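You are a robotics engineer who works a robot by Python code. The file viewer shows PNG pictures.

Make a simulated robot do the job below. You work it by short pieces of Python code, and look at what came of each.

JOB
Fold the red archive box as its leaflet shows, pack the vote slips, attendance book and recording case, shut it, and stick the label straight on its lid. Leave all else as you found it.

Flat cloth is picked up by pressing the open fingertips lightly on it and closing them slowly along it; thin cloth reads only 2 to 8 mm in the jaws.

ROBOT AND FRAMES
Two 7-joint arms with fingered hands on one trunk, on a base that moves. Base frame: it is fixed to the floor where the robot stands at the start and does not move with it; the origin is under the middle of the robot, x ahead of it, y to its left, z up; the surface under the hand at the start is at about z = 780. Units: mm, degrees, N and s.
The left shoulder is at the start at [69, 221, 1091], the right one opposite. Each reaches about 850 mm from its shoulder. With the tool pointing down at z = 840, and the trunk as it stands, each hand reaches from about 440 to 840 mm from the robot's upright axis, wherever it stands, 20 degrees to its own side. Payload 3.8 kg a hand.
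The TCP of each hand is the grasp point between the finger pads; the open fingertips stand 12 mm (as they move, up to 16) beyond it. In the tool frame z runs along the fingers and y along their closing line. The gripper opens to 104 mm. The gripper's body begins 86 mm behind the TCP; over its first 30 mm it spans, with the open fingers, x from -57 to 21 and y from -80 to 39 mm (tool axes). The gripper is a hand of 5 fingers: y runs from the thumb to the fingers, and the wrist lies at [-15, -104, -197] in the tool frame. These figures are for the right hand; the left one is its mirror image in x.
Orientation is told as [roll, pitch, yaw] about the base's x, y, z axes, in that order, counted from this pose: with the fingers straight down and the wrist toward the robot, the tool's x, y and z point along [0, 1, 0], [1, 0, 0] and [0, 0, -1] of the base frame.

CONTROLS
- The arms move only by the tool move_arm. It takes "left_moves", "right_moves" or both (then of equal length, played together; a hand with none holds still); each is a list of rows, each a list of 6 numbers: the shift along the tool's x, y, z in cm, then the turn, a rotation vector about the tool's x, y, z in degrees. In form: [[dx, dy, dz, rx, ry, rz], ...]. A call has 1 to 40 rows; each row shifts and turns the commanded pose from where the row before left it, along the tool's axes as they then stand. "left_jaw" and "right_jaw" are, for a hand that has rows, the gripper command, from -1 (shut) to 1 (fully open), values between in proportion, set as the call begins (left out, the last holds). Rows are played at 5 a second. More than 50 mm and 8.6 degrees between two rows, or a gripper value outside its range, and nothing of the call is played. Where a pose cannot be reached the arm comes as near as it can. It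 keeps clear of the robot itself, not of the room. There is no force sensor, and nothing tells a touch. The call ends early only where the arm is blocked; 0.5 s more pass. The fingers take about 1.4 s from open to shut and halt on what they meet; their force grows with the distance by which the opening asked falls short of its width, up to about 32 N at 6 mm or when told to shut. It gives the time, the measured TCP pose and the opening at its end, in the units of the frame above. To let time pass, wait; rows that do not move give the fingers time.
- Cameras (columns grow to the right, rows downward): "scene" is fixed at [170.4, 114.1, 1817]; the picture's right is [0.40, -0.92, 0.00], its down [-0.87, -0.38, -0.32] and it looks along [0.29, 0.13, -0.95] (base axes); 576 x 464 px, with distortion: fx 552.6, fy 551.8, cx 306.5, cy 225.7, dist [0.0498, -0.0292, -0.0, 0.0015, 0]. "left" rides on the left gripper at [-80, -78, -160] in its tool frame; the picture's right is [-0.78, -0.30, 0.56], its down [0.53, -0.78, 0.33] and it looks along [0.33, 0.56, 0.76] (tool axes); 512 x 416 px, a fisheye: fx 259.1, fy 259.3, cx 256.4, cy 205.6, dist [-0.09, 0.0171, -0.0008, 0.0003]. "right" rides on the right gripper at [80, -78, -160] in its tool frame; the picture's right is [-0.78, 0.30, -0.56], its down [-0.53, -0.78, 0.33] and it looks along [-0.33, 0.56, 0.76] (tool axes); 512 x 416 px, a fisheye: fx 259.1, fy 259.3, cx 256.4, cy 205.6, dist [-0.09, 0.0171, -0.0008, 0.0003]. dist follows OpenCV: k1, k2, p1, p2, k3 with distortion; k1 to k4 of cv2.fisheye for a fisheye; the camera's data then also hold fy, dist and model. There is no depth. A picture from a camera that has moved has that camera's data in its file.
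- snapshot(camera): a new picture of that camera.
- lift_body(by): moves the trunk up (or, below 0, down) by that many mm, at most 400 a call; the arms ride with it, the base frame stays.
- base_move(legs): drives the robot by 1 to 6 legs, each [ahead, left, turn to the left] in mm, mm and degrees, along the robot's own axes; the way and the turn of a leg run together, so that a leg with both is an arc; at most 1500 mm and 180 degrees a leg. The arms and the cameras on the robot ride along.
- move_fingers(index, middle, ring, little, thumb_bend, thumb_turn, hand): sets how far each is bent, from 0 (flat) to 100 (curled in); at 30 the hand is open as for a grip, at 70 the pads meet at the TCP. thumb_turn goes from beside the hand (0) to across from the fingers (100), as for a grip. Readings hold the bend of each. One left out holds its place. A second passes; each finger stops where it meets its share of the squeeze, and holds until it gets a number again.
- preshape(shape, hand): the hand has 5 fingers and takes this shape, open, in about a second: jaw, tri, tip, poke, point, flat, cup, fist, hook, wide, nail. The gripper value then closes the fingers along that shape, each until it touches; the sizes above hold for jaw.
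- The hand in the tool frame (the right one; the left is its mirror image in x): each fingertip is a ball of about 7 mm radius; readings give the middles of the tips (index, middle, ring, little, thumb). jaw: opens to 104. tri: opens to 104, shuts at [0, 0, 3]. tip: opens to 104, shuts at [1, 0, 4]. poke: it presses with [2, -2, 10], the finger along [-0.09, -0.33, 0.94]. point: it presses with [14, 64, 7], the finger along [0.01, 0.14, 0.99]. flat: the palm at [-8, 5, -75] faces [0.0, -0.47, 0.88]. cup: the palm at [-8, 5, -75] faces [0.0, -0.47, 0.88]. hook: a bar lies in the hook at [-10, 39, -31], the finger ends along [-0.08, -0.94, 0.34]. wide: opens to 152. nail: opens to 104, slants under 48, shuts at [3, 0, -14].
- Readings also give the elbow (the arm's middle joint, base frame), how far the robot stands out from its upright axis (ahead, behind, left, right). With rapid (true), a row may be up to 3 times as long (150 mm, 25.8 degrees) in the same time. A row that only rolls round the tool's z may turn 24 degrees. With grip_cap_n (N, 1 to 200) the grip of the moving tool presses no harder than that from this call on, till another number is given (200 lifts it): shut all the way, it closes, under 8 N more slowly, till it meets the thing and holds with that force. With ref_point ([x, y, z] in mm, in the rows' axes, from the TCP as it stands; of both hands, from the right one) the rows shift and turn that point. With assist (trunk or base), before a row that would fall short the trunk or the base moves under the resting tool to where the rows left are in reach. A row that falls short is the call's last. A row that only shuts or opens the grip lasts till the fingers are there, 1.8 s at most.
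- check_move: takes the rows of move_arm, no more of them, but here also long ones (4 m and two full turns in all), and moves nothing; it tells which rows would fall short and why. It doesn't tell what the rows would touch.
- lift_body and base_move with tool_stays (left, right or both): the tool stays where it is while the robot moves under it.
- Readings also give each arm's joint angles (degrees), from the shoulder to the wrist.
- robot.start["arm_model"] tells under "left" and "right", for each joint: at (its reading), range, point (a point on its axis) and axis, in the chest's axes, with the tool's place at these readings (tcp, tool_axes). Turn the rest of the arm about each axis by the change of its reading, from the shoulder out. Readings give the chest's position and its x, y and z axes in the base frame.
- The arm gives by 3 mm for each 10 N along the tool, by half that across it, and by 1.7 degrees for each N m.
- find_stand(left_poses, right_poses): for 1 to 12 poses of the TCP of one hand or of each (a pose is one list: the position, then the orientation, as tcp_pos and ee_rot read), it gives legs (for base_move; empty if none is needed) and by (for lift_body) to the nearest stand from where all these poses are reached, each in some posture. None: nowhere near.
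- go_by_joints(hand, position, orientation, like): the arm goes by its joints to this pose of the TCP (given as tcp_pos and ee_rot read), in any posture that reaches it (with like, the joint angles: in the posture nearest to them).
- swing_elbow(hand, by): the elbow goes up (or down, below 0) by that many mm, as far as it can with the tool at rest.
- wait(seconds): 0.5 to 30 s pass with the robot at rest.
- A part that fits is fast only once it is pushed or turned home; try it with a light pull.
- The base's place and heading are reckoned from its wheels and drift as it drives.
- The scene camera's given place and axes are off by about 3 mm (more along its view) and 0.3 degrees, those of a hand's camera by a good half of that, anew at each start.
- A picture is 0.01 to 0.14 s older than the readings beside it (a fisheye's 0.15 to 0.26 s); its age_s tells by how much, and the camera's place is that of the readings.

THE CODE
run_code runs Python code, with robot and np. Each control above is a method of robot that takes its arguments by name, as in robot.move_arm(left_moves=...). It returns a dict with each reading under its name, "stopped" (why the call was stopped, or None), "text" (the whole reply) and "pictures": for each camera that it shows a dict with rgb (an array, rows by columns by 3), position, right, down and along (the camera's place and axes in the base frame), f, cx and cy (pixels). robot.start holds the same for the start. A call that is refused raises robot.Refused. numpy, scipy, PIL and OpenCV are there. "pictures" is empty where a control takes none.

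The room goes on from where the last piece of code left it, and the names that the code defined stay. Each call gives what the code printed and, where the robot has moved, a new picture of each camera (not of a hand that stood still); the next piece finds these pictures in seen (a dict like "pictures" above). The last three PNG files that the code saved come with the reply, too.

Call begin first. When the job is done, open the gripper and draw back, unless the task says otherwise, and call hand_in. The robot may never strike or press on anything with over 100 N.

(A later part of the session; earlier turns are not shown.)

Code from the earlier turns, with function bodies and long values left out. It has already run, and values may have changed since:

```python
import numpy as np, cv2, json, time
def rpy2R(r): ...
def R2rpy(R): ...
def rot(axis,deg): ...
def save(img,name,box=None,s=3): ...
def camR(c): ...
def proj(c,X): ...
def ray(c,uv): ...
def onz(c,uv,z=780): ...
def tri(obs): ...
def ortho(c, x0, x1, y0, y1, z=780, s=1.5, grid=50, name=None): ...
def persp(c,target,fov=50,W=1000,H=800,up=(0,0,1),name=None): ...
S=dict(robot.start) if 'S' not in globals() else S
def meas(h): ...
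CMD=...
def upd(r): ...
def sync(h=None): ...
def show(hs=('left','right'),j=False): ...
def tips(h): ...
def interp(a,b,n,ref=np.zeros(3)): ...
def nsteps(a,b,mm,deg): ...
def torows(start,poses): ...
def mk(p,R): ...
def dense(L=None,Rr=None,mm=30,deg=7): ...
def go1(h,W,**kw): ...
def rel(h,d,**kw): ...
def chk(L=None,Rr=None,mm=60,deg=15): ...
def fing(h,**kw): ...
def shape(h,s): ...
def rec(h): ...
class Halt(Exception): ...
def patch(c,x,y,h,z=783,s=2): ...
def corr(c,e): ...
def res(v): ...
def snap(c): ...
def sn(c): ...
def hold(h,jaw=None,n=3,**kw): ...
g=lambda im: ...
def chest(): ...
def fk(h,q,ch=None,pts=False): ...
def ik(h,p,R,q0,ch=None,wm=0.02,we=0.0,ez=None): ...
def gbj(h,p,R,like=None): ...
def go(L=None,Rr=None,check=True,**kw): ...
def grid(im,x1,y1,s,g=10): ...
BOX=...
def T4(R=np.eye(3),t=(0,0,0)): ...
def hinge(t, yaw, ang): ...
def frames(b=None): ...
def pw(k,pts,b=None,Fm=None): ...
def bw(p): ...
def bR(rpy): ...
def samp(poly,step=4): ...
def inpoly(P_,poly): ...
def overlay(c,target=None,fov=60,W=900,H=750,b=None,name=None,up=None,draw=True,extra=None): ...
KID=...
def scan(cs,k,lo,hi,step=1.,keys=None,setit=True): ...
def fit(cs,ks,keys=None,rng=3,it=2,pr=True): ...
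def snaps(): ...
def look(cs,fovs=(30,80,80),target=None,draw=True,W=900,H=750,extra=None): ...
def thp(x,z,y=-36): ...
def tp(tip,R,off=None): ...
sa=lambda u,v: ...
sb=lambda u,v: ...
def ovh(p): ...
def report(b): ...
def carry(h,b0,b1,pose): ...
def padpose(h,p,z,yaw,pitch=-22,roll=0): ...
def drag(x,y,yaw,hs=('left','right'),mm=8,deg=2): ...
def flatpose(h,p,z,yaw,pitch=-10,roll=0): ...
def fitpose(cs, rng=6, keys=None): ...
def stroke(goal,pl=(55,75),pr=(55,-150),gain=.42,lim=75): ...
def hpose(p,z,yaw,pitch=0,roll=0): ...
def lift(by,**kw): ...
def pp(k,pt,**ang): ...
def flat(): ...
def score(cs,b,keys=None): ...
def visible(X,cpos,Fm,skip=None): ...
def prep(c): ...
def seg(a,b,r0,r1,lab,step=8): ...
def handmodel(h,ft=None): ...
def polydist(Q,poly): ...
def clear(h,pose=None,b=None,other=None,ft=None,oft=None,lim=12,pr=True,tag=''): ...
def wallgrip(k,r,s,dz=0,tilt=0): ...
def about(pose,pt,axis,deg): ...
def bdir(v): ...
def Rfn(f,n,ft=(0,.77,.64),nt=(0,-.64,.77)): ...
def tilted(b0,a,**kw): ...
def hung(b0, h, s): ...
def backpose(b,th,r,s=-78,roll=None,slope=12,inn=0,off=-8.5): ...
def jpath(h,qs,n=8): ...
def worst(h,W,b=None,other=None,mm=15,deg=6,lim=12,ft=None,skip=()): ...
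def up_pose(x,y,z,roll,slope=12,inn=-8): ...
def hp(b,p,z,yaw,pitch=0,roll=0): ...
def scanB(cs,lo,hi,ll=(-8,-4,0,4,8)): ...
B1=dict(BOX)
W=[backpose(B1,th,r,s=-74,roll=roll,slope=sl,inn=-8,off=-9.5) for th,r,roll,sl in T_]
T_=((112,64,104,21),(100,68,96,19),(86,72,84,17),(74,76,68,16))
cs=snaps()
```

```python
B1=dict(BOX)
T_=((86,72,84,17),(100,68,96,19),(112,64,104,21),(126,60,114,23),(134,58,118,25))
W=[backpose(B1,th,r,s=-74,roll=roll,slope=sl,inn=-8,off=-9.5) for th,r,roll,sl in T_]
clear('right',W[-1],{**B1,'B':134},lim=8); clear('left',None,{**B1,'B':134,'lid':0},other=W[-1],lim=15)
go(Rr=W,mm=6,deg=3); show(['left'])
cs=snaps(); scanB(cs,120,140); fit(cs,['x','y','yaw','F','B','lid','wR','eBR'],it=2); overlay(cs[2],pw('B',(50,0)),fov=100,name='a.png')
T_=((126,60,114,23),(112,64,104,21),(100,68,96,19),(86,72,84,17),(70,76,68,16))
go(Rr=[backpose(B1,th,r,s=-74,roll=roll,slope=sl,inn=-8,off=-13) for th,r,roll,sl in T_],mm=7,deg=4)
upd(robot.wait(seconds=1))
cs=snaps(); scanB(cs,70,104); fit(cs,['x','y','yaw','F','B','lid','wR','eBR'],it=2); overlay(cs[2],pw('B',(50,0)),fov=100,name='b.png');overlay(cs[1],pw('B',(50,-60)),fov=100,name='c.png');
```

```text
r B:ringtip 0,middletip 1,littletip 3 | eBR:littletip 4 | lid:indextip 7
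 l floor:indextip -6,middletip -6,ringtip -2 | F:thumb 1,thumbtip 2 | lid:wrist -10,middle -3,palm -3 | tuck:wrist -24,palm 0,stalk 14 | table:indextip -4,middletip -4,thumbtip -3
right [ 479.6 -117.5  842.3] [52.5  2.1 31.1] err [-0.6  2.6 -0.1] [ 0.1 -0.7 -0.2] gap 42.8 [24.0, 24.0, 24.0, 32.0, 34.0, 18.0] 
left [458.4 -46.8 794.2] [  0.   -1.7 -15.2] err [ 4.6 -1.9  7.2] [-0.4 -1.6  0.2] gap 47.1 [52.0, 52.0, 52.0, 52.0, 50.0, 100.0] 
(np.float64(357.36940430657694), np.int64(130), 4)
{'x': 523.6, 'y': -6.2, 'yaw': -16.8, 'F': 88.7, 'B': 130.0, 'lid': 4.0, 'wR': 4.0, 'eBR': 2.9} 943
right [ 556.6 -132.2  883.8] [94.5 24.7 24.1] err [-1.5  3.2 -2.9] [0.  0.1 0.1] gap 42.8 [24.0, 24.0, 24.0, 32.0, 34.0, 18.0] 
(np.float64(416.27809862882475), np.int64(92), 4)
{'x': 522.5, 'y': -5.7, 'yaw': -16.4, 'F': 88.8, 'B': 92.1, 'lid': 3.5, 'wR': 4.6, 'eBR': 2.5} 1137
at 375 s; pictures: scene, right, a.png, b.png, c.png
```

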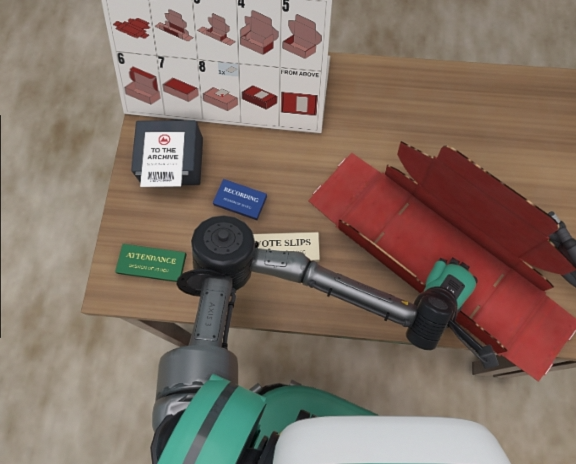

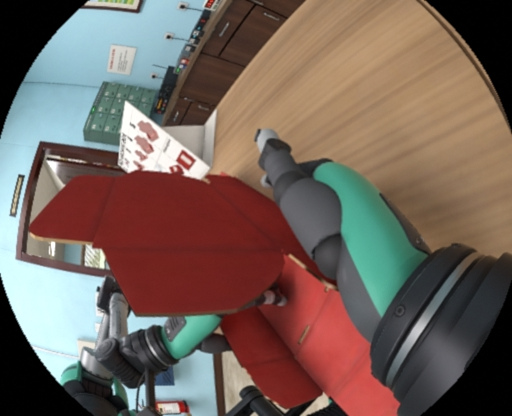

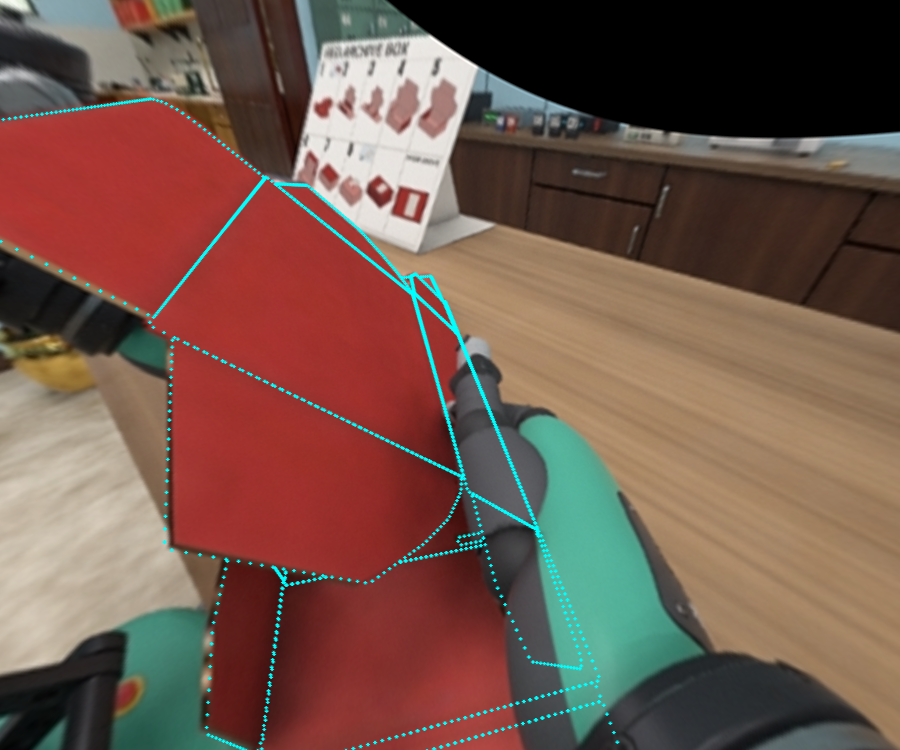

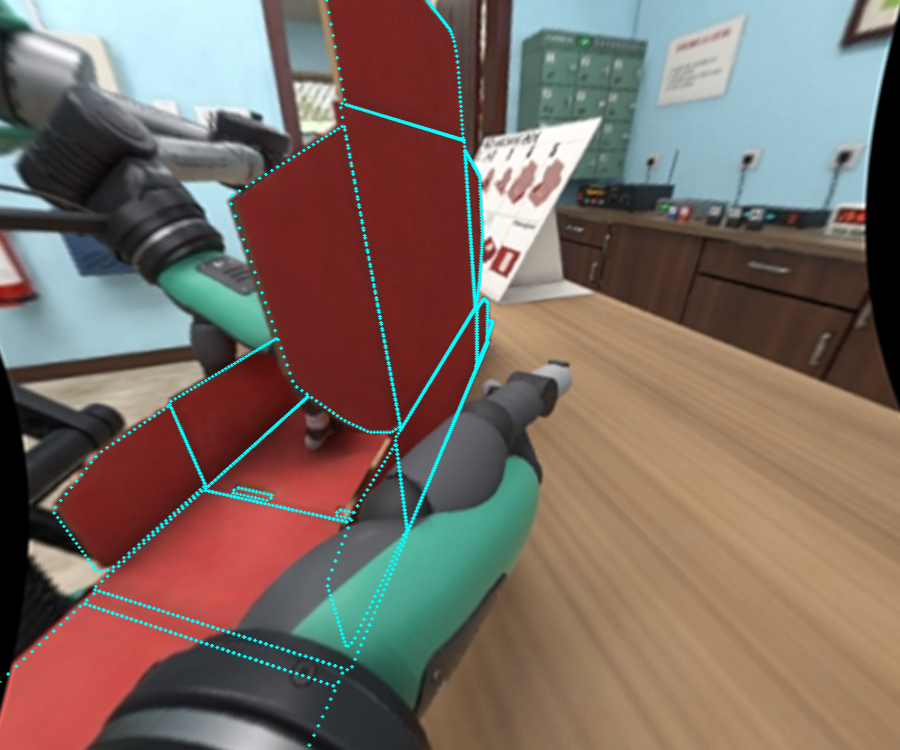

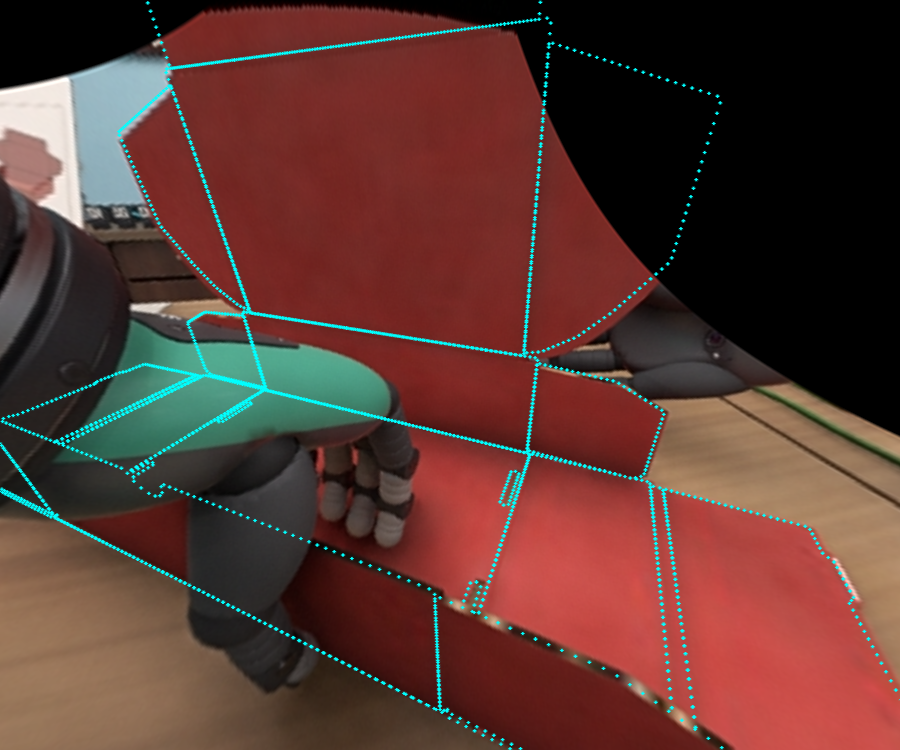

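```python
def brel(h,d,pose=None):
    pose=pose or CMD[h]; return (pose[0]+bdir(d),pose[1])
W=[brel('right',[10,-60,10]),brel('right',[0,-150,70])]
worst('right',W,lim=15); go(Rr=W,mm=20); show(['right'],True)
q,e,m=ik('right',[500,-290,960],bR([0,-15,60]),S['right_joint angles']); print(q,e,m)
W=jpath('right',[q]); r=worst('right',W,lim=30)
if all(v[0]>10 for v in r.values()): go(Rr=W)
shape('right','point'); upd(robot.wait(seconds=1)); print(S['right_fingertips']); show(j=True)
cs=snaps(); fit(cs,['x','y','yaw','F','B','lid','wR','eBR','eFR'],it=2); look(cs,(44,100),target=pw('B',(50,-50)));
```

```text
right 13 steps; nearest: {}
right [ 517.7 -276.6  954.1] [94.4 24.6 24.1] err [ 1.9  2.7 -2.6] [-0.  -0.   0.1] gap 42.8 [24.0, 24.0, 24.0, 32.0, 34.0, 18.0] 
right [ 517.7 -276.6  954.1] [94.4 24.6 24.1] err [ 1.9  2.7 -2.6] [-0.  -0.   0.1] gap 42.8 [24.0, 24.0, 24.0, 32.0, 34.0, 18.0] [37.4, 47.7, -5.5, 75.1, 124.2, -88.3, 34.4]
[ 18.5  72.3   8.3 115.5  97.9 -61.9 -21.5] 0.0007931729743973633 28.53466327061986
right 21 steps; nearest: {}
right [ 500.  -287.4  957. ] [  0.  -14.7  44. ] err [-0.   2.6 -3. ] [-0.2  0.2  0.4] gap 42.8 [24.0, 24.0, 24.0, 32.0, 34.0, 18.0] 
[[12.8, 63.0, -0.3], [-8.9, -6.7, -56.7], [-25.5, -8.3, -63.0], [-37.3, -8.7, -67.0], [18.4, 30.1, -27.8]]
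left [458.2 -46.9 794.1] [ -0.1  -1.6 -15.3] err [ 4.4 -2.   7.1] [-0.5 -1.5  0.1] gap 46.9 [52.0, 52.0, 52.0, 52.0, 52.0, 100.0] [81.5, 26.7, -89.7, 116.3, 32.4, -80.3, 77.5]
right [ 500.1 -287.4  957.1] [  0.2 -14.8  44. ] err [ 0.1  2.6 -2.9] [0.  0.3 0.4] gap 0.0 [28.0, 100.0, 100.0, 100.0, 98.0, 87.0] [22.9, 62.3, 8.9, 115.3, 90.7, -70.9, -20.9]
{'x': 522.4, 'y': -7.1, 'yaw': -16.4, 'F': 89.3, 'B': 93.0, 'lid': 3.0, 'wR': 4.1, 'eBR': 0.8, 'eFR': -0.1} 1254
at 385 s; pictures: scene, right, a.png, b.png, c.png
```

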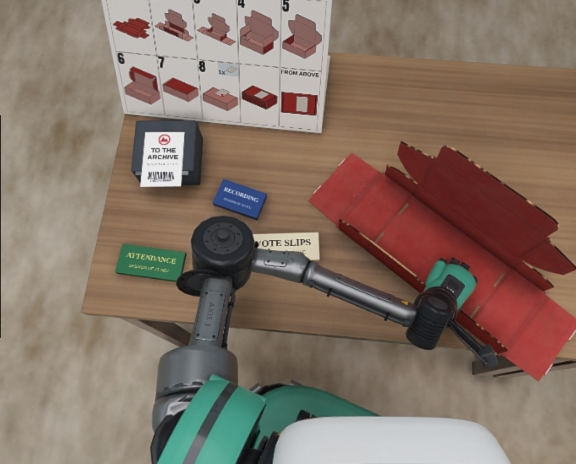

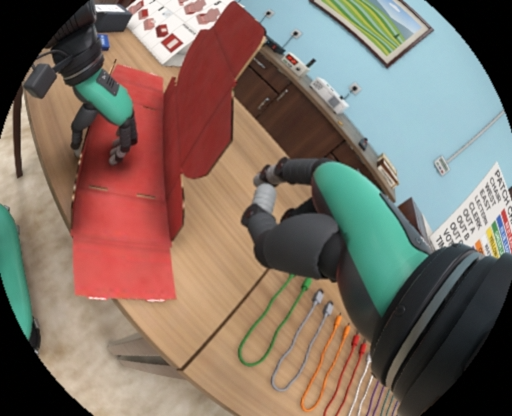

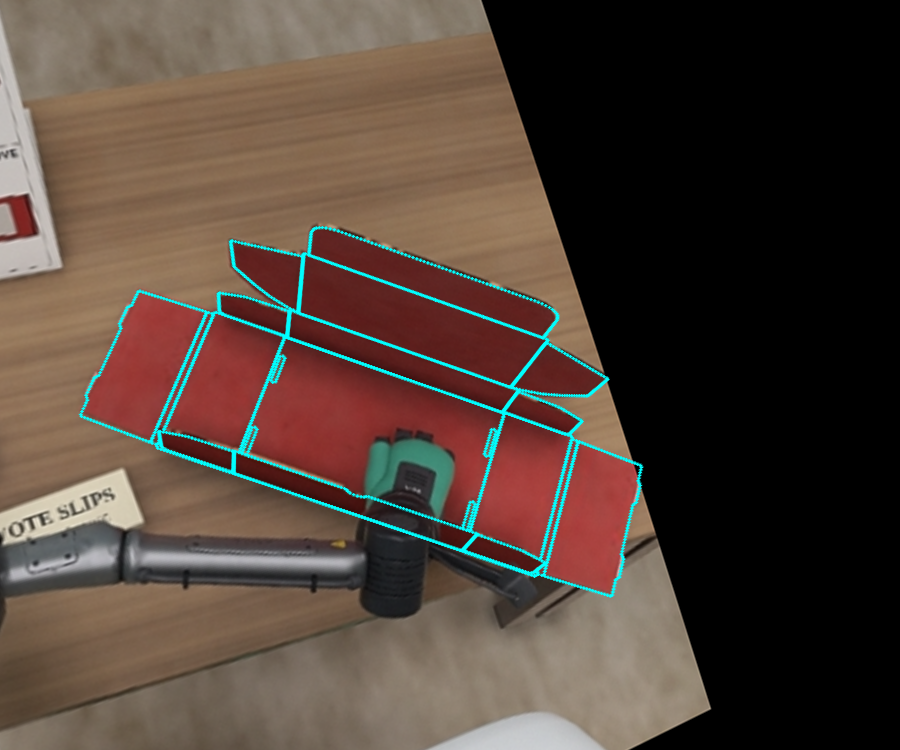

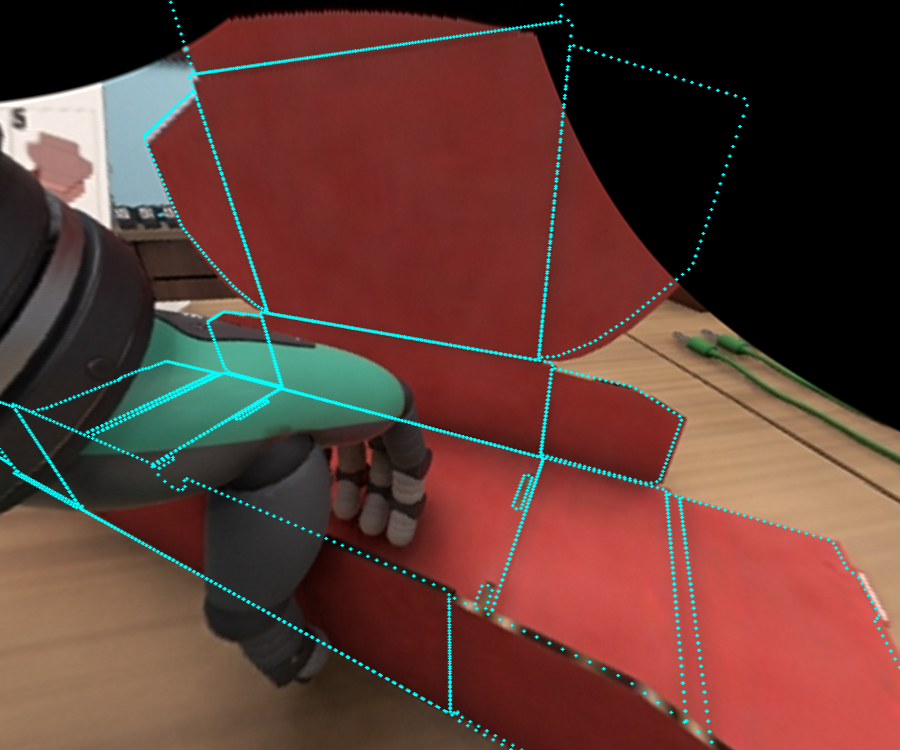

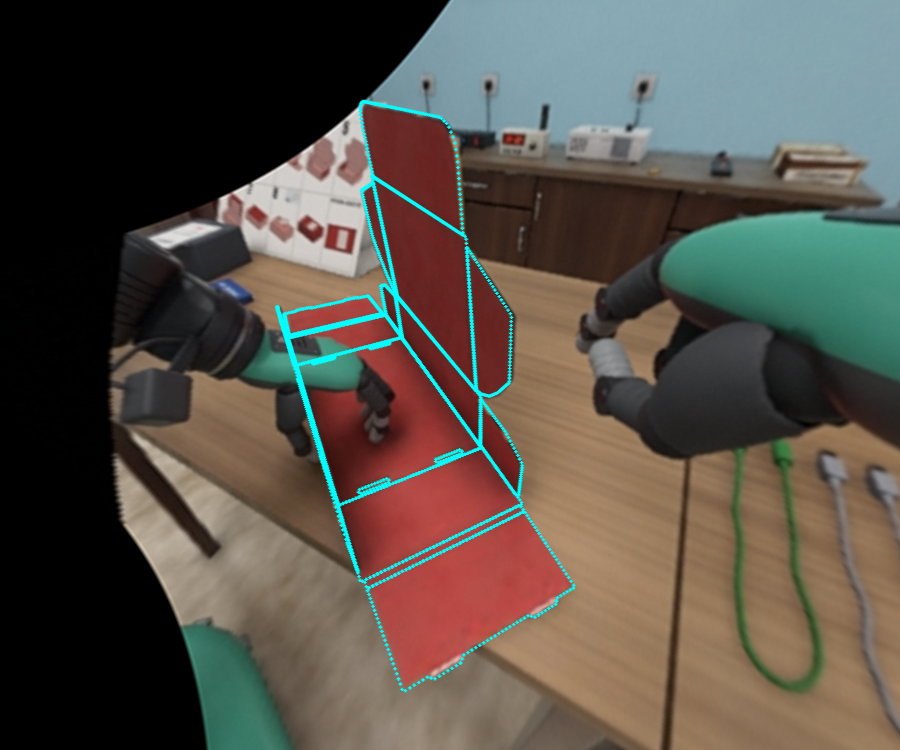

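```python
B1=dict(BOX)
W=[hp(B1,(-62,-55),810,0),hp(B1,(-68,-55),880,0),hp(B1,(-40,10),890,-40),hp(B1,(-18,42),890,-62)]
go(L=W[:2],mm=12,quiet=True); go(L=W[2:],lj=1,quiet=True)
cs=snaps(); fit(cs,['x','y','yaw','F','B','lid'],it=2); B1=dict(BOX)
W=[hp(B1,(-18,42),805,-62)]; worst('left',W,lim=15); go(L=W,mm=15,quiet=True); go(L=[hp(B1,(-18,42),788,-62)],mm=5)
IR=np.array(S['right_fingertips'][0])
def rp(b,k,pt,yaw,pitch=-20,roll=0,off=None,**ang):
    return tp(pw(k,pt,{**b,**ang}),rot([0,0,1],b['yaw'])@rpy2R([roll,pitch,yaw]),IR if off is None else off)
Wp=[rp(B1,'floor',(20,-130,110),45,-30),rp(B1,'B',(60,-98,25),40,-30,B=93)]+[rp(B1,'B',(60,-98,8.5),40,-30,B=a) for a in (93,80,70,62)]
worst('right',Wp[:3],lim=20); clear('right',Wp[-1],{**B1,'B':62},lim=20)
go(Rr=Wp[:2],quiet=True); go(Rr=Wp[2:],mm=6)
cs=snaps(); scanB(cs,54,80); fit(cs,['x','y','yaw','B','lid'],it=2)
go(Rr=[Wp[3],Wp[2],Wp[1]],mm=8); upd(robot.wait(seconds=1))
cs=snaps(); scanB(cs,76,96); fit(cs,['x','y','yaw','F','B','lid'],it=2); look(cs,(44,100),target=pw('B',(50,-50)));
```

```text
{'x': 521.5, 'y': -7.0, 'yaw': -16.6, 'F': 88.3, 'B': 92.7, 'lid': 2.6} 1392
left 6 steps; nearest: {'lid': (11, 'little', 0), 'floor': (13, 'indextip', 5)}
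left [518.3  37.4 793. ] [  0.4  -1.2 -78.5] err [ 2. -1.  5.] [-1.1 -0.6  0.1] gap 95.0 [31.0, 30.0, 30.0, 31.0, 34.0, 97.0] 
right 18 steps; nearest: {'wR': (2, 'indextip', 4), 'B': (1, 'indextip', 17), 'eBR': (9, 'index', 17), 'lid': (4, 'index', 17)}
 r B:indextip 0,index 9 | eBR:indextip 11,index 13,ring 19 | lid:indextip 7,index 10 | wR:index 11,indextip 11
right [ 540.2 -158.1  804. ] [ -0.1 -30.   23.9] err [-0.7  3.6 -1.9] [-0.1 -0.   0.4] gap 0.0 [28.0, 100.0, 100.0, 100.0, 98.0, 87.0] 
(np.float64(423.57316998822046), np.int64(66), -4)
{'x': 523.0, 'y': -5.3, 'yaw': -16.4, 'B': 65.9, 'lid': -3.2} 1455
right [ 493.9 -143.3  805.7] [ -0.1 -29.8  23.7] err [-0.3  4.5 -1.8] [-0.2  0.1  0.2] gap 0.0 [28.0, 100.0, 100.0, 100.0, 98.0, 87.0] 
(np.float64(352.80075982169984), np.int64(78), -8)
{'x': 522.6, 'y': -6.9, 'yaw': -16.3, 'F': 86.3, 'B': 73.8, 'lid': -1.9} 1495
at 405 s; pictures: scene, right, left, a.png, b.png, c.png
```

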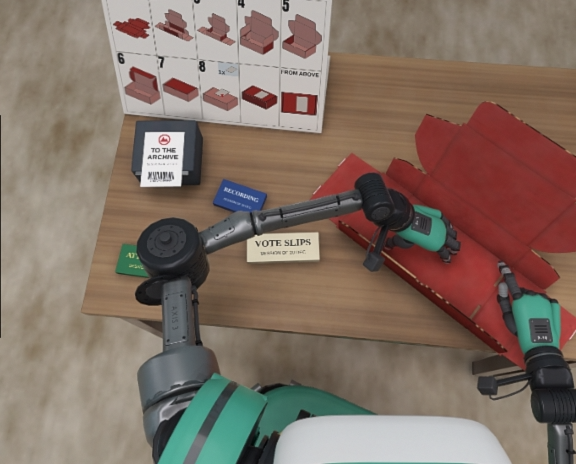

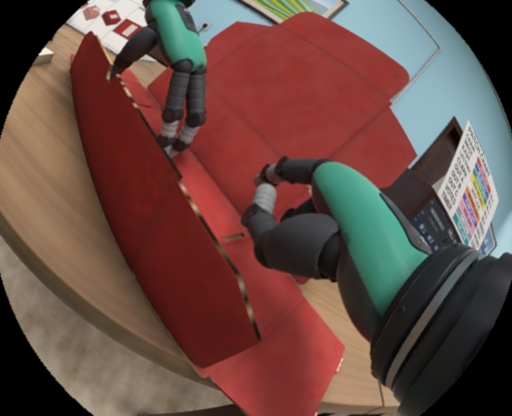

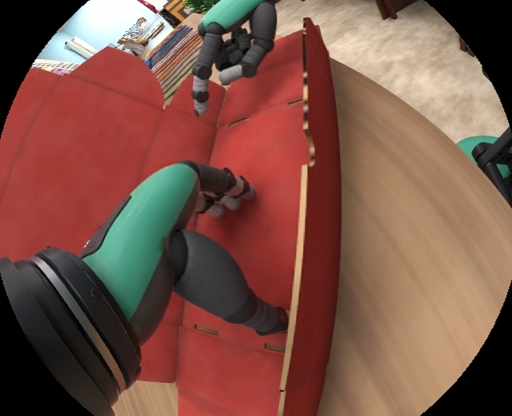

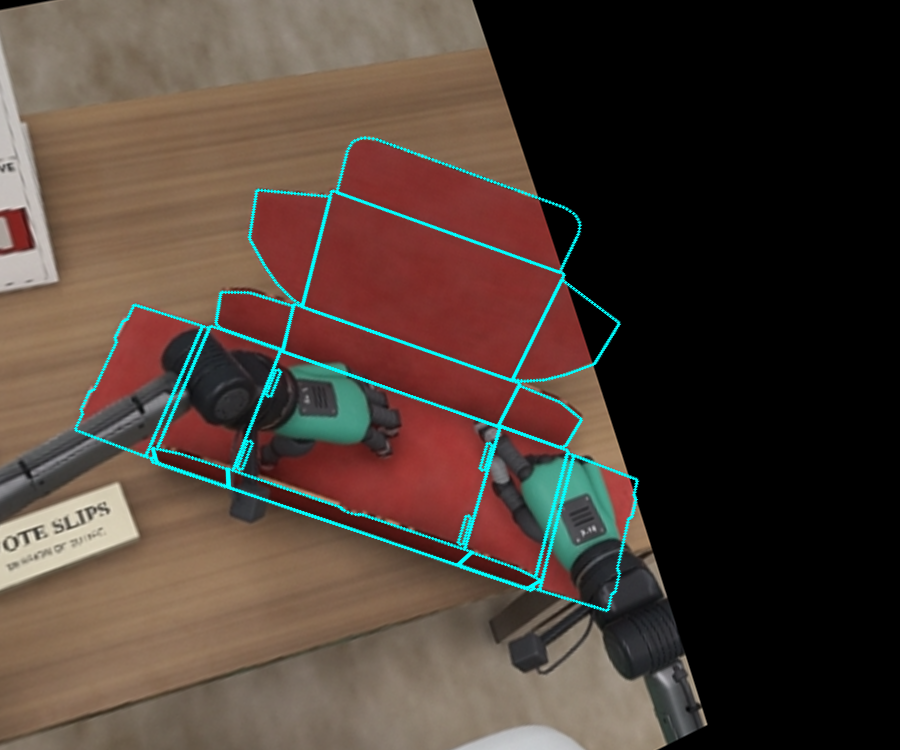

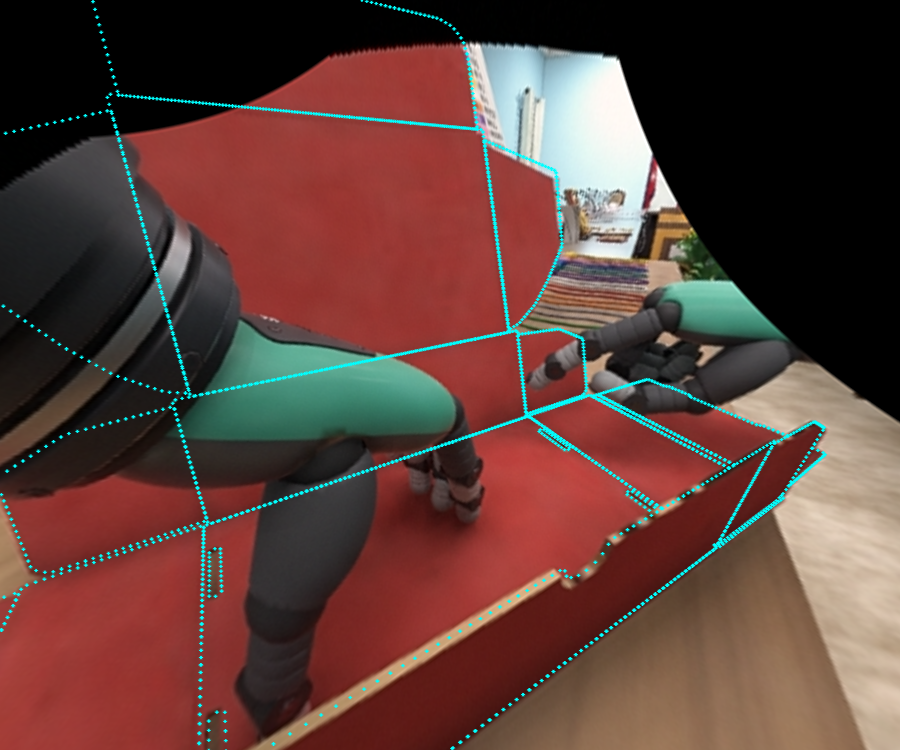

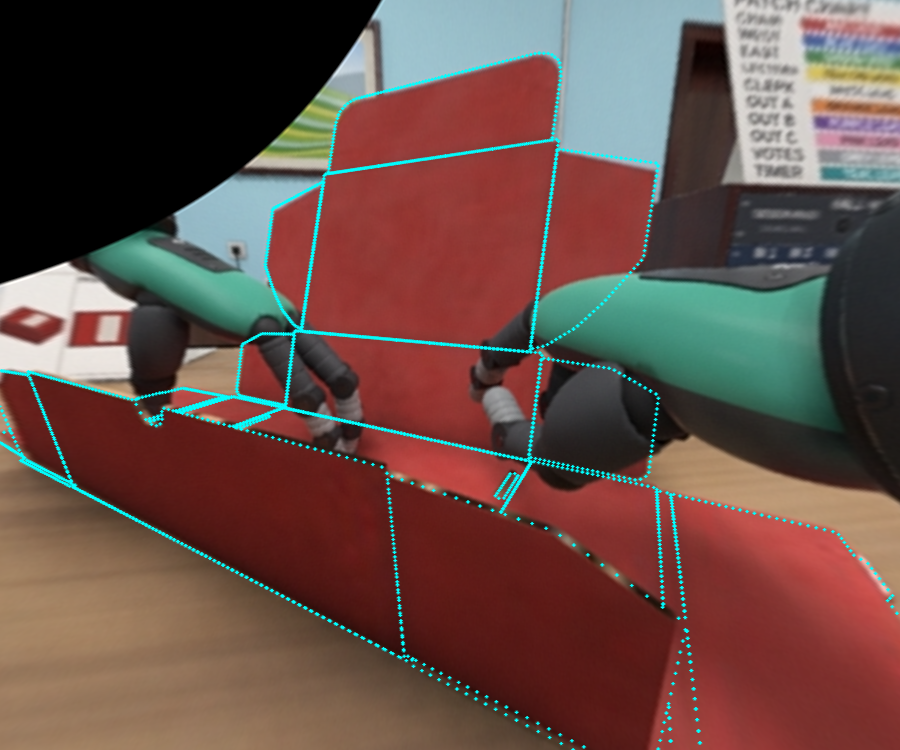

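```python
B1=dict(BOX)
# ear panel: x = out from its crease, y = height along the wall (sign per ear)
ES={'eFL':1,'eFR':-1,'eBL':-1,'eBR':1}
def ep(k,r,hh,off,yaw,pitch=-20,b=None,tip=None,**ang): return rp(b or B1,k,(r,hh*ES[k],off),yaw,pitch,off=tip,**ang)
W0=[rp(B1,'floor',(20,-200,75),55,-25),rp(B1,'floor',(60,-225,60),80,-20),rp(B1,'floor',(112,-215,45),88,-15),ep('eBR',54,40,-20,88,-15)]
worst('right',W0,lim=15)
T_=((74,0),(82,3),(90,8),(92,15))
W=[ep('eBR',52,40,-8.5,88,-15,B=a,eBR=e) for a,e in T_]
for p,(a,e) in zip(W,T_): clear('right',p,{**B1,'B':a,'eBR':e},lim=10)
go(Rr=W0,mm=15,quiet=True); go(Rr=W,mm=4)
cs=snaps(); scanB(cs,70,96); scan(cs,'eBR',0,60); fit(cs,['x','y','yaw','F','B','lid','eBR'],it=2); look(cs,(44,90),target=pw('B',(40,-110)));
```

```text
right 22 steps; nearest: {'eBR': (5, 'index', 21)}
 r eBR:index -6,indextip -1
 r eBR:index -3,indextip -1
 r eBR:indextip -1,index 0
 r eBR:indextip -1,index 1
right [ 536.1 -244.9  801.7] [  0.1 -14.8  71.7] err [ 1.3  4.  -2.2] [-0.2  0.2 -0. ] gap 95.8 [31.0, 100.0, 100.0, 100.0, 98.0, 87.0] 
(np.float64(336.0456824004573), np.int64(90), 0)
{'x': 522.4, 'y': -7.1, 'yaw': -16.1, 'F': 86.3, 'B': 88.7, 'lid': 1.0, 'eBR': 19.8} 1434
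at 415 s; pictures: scene, right, a.png, b.png, c.png
```

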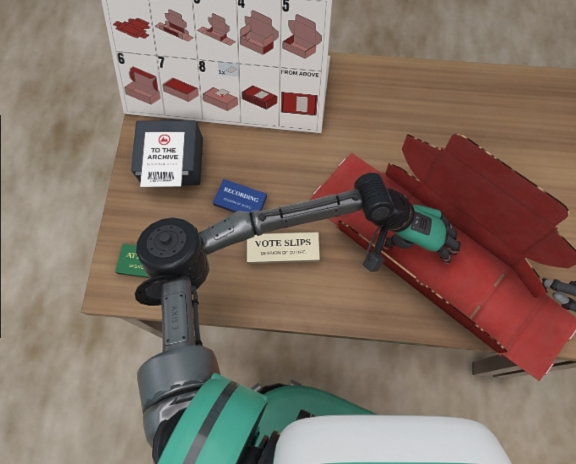

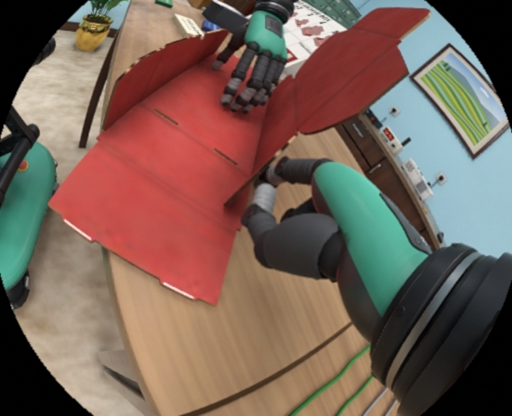

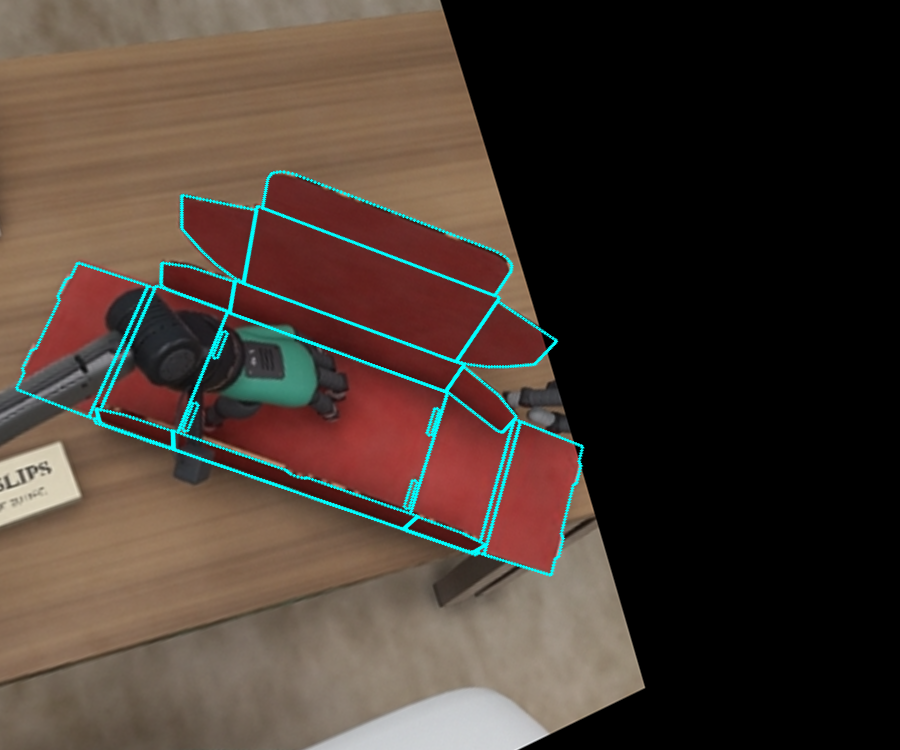

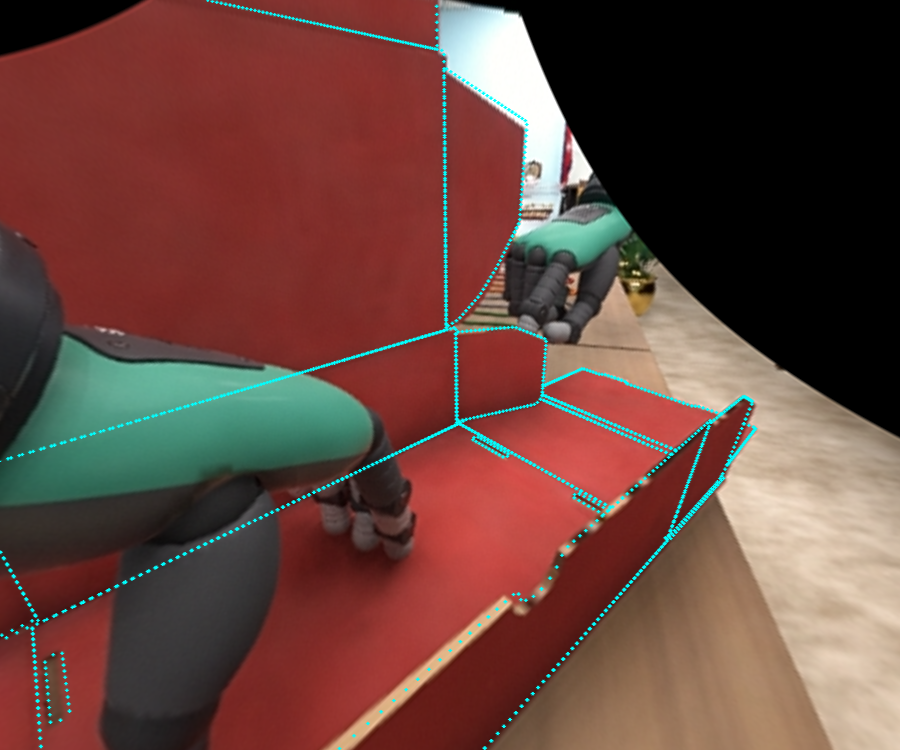

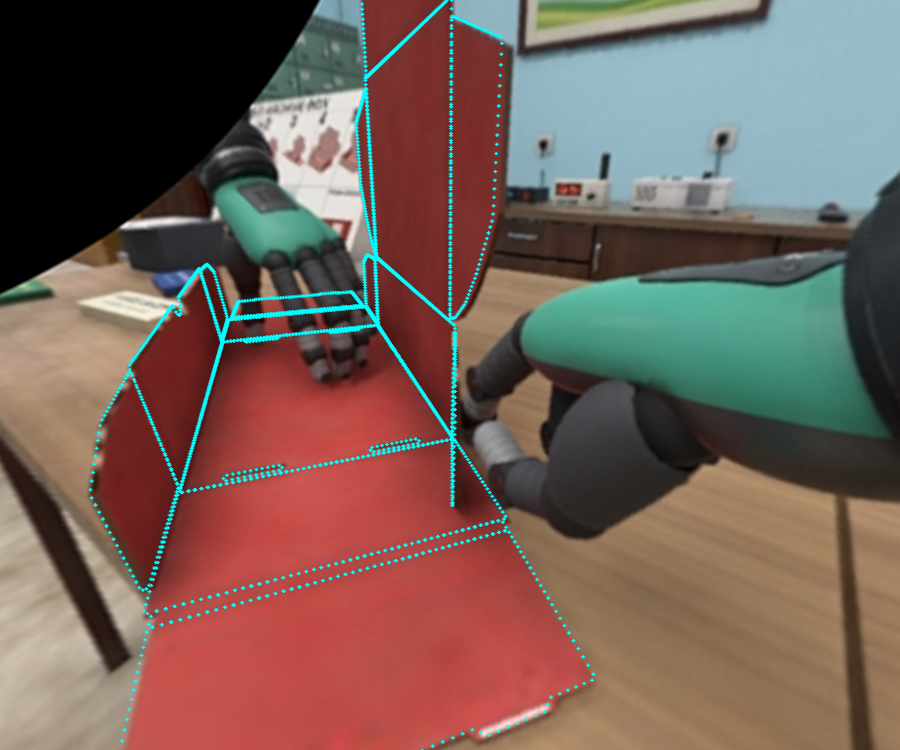

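```python
B1={**BOX,'B':90}
T_=[(e,max(55,88-(e-20)*.4)) for e in (30,45,60,75,90,105,118,130)]
W=[ep('eBR',56,30,-8.5,yw,-15,eBR=e) for e,yw in T_]
for p,(e,yw) in zip(W,T_): clear('right',p,{**B1,'eBR':e},lim=10)
go(Rr=W,mm=6)
cs=snaps(); scanB(cs,80,96); scan(cs,'eBR',90,140); fit(cs,['x','y','yaw','F','B','lid','eBR'],it=2); overlay(cs[1],pw('B',(40,-110)),fov=70,name='a.png')
go(Rr=[ep('eBR',56,30,-8.5,55,-15,eBR=e) for e in (115,100,85)]+[ep('eBR',56,40,-30,55,-15,eBR=75)],mm=8)
cs=snaps(); scanB(cs,80,96); scan(cs,'eBR',60,120); fit(cs,['x','y','yaw','F','B','lid','eBR'],it=2); overlay(cs[1],pw('B',(40,-110)),fov=70,name='b.png'); overlay(cs[2],pw('B',(40,-110)),fov=80,name='c.png');
```

```text
r eBR:indextip 2,index 3
 r eBR:indextip 2,index 4
 r eBR:indextip 2,index 5
 r eBR:indextip 2,index 5
 r eBR:indextip 3,index 6
 r eBR:indextip 3,index 6
 r eBR:indextip 3,index 6
 r eBR:indextip 3,index 6
right [ 484.2 -143.   790.9] [  0.1 -14.8  39.1] err [-1.3  2.2 -3.2] [-0.1  0.2  0.2] gap 0.1 [28.0, 100.0, 100.0, 100.0, 98.0, 87.0] 
(np.float64(350.2587391963642), np.int64(80), 4)
{'x': 522.5, 'y': -6.4, 'yaw': -16.2, 'F': 86.2, 'B': 80.1, 'lid': 3.9, 'eBR': 128.8} 1455
right [ 466.7 -212.3  801.4] [  0.1 -14.8  39.1] err [-0.5  3.6 -2.7] [-0.1  0.2  0.2] gap 0.1 [29.0, 100.0, 100.0, 100.0, 98.0, 87.0] 
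(np.float64(298.4602193865271), np.int64(82), 0)
{'x': 522.4, 'y': -5.9, 'yaw': -16.2, 'F': 86.4, 'B': 82.8, 'lid': -0.9, 'eBR': 93.9} 1447
at 428 s; pictures: scene, right, a.png, b.png, c.png
```

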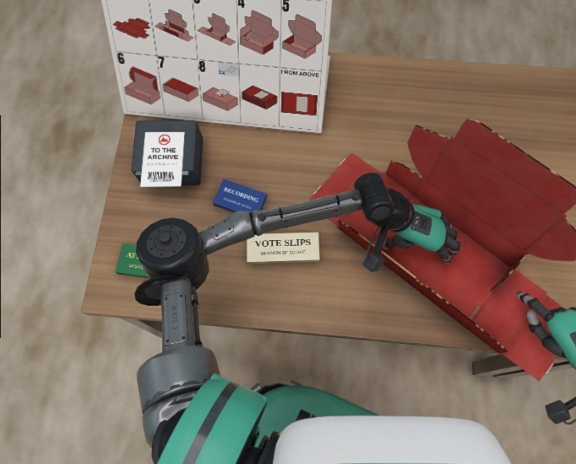

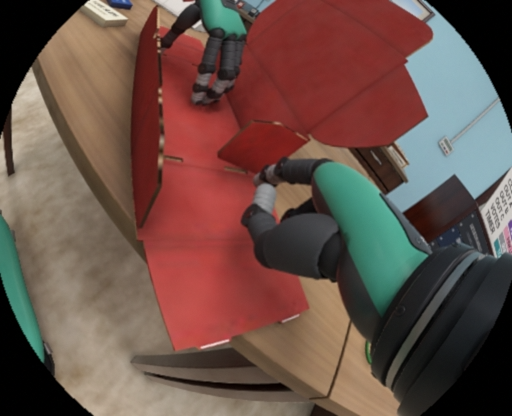

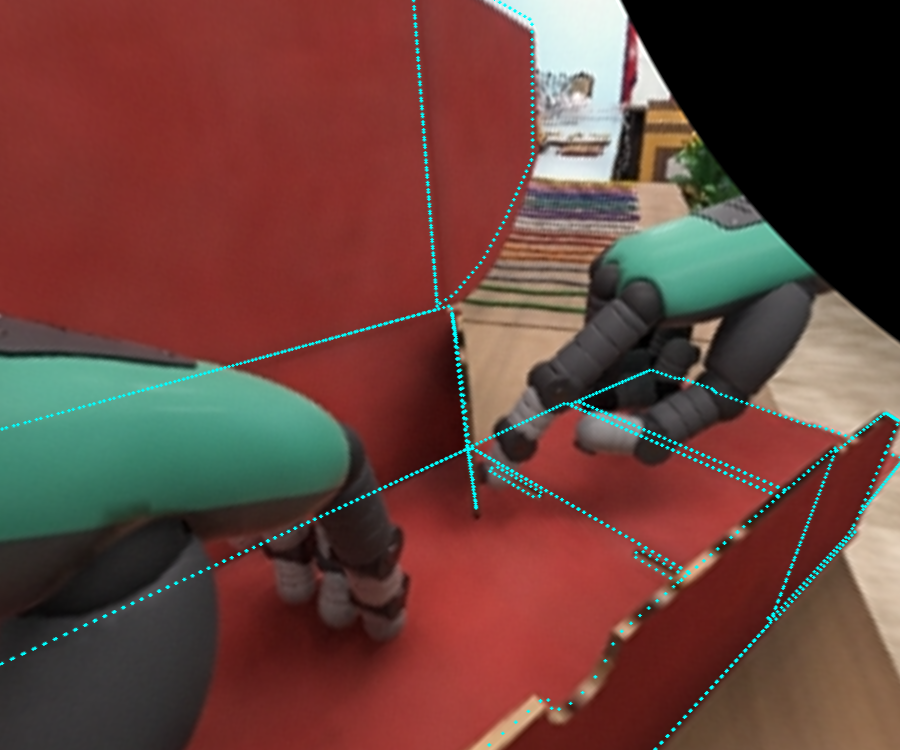

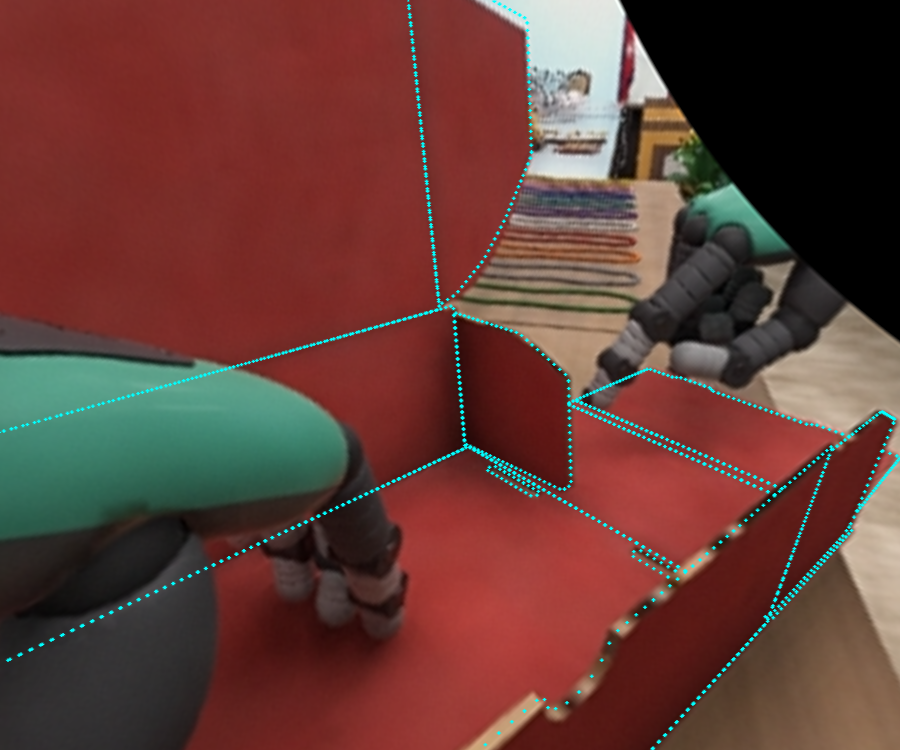

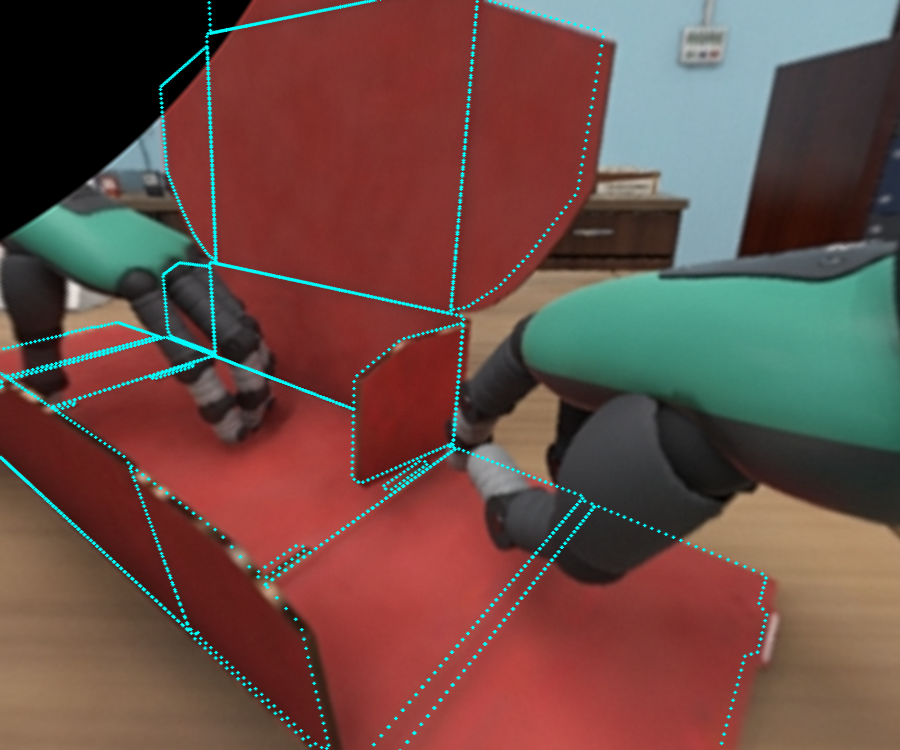

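```python
B1=dict(BOX)
W0=[rp(B1,'floor',(0,-215,75),65,-15),rp(B1,'floor',(-60,-225,70),80,-15),rp(B1,'floor',(-105,-215,45),85,-15),ep('eFR',56,30,-20,85,-15)]
worst('right',W0,lim=15)
T_=[(e,min(105,85+e*.25)) for e in (0,15,30,45,60,75,90,105,118,127)]
W=[ep('eFR',56,28,-8.5,yw,-10 if e>60 else -15,eFR=e,F=88) for e,yw in T_]
for p,(e,yw) in zip(W,T_): clear('right',p,{**B1,'eFR':e,'F':88},lim=10)
chk(Rr=W0+W);
```

```text
right 17 steps; nearest: {'eFR': (8, 'index', 16)}
 r eFR:index -3,indextip 1
 r eFR:index 0,indextip 1
 r eFR:index 1,indextip 1
 r eFR:index 1,indextip 1
 r eFR:indextip 1,index 2
 r eFR:indextip 1,index 2
 r eFR:indextip 0,index 2
 r eFR:indextip 0,index 2
 r eFR:indextip 0,index 2
 r eFR:indextip 0,index 2 | eBR:little 5,middle 6,ring 6
15 every row is in reach
right fingertips at the last pose, as now bent (base frame): [[470.0, -80.0, 807.0], [492.0, -160.0, 851.0], [508.0, -163.0, 857.0], [520.0, -164.0, 861.0], [466.0, -117.0, 829.0]]
at 430 s; pictures: scene
```

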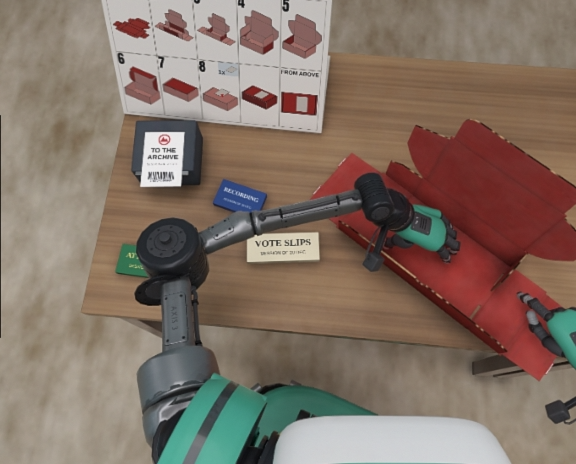

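```python
go(Rr=W0,mm=15,quiet=True); go(Rr=W,mm=6)
cs=snaps(); scan(cs,'F',70,96,keys=['F','eFL']); scan(cs,'eFR',90,140); fit(cs,['x','y','yaw','F','B','eFR','eBR'],it=2); overlay(cs[2],pw('F',(40,110)),fov=70,name='a.png')
go(Rr=[ep('eFR',56,28,-8.5,105,-12,eFR=e,F=86) for e in (115,100,85)]+[ep('eFR',56,45,-40,95,-15,eFR=80)],mm=8)
cs=snaps(); scan(cs,'F',70,96,keys=['F','eFL']); scan(cs,'eFR',60,120); fit(cs,['x','y','yaw','F','B','lid','eFR','eBR'],it=2); overlay(cs[1],bw((0,-110,35)),fov=70,name='b.png'); overlay(cs[2],bw((0,-110,35)),fov=80,name='c.png');
```

```text
right [ 483.1 -142.3  795.7] [ -0.1 -10.   88.7] err [-0.4  3.2 -3.5] [-0.  -0.1 -0.1] gap 96.3 [29.0, 100.0, 100.0, 100.0, 98.0, 87.0] 
{'x': 522.5, 'y': -6.1, 'yaw': -16.2, 'F': 84.3, 'B': 83.0, 'eFR': 129.5, 'eBR': 96.0} 1305
right [ 447.2 -215.5  810.3] [  0.  -14.7  79.2] err [-0.9  1.9 -1.7] [-0.3  0.1  0.4] gap 96.3 [29.0, 100.0, 100.0, 100.0, 98.0, 87.0] 
{'x': 522.2, 'y': -6.3, 'yaw': -16.4, 'F': 82.3, 'B': 82.5, 'lid': -0.8, 'eFR': 96.7, 'eBR': 94.9} 1388
at 449 s; pictures: scene, right, a.png, b.png, c.png
```

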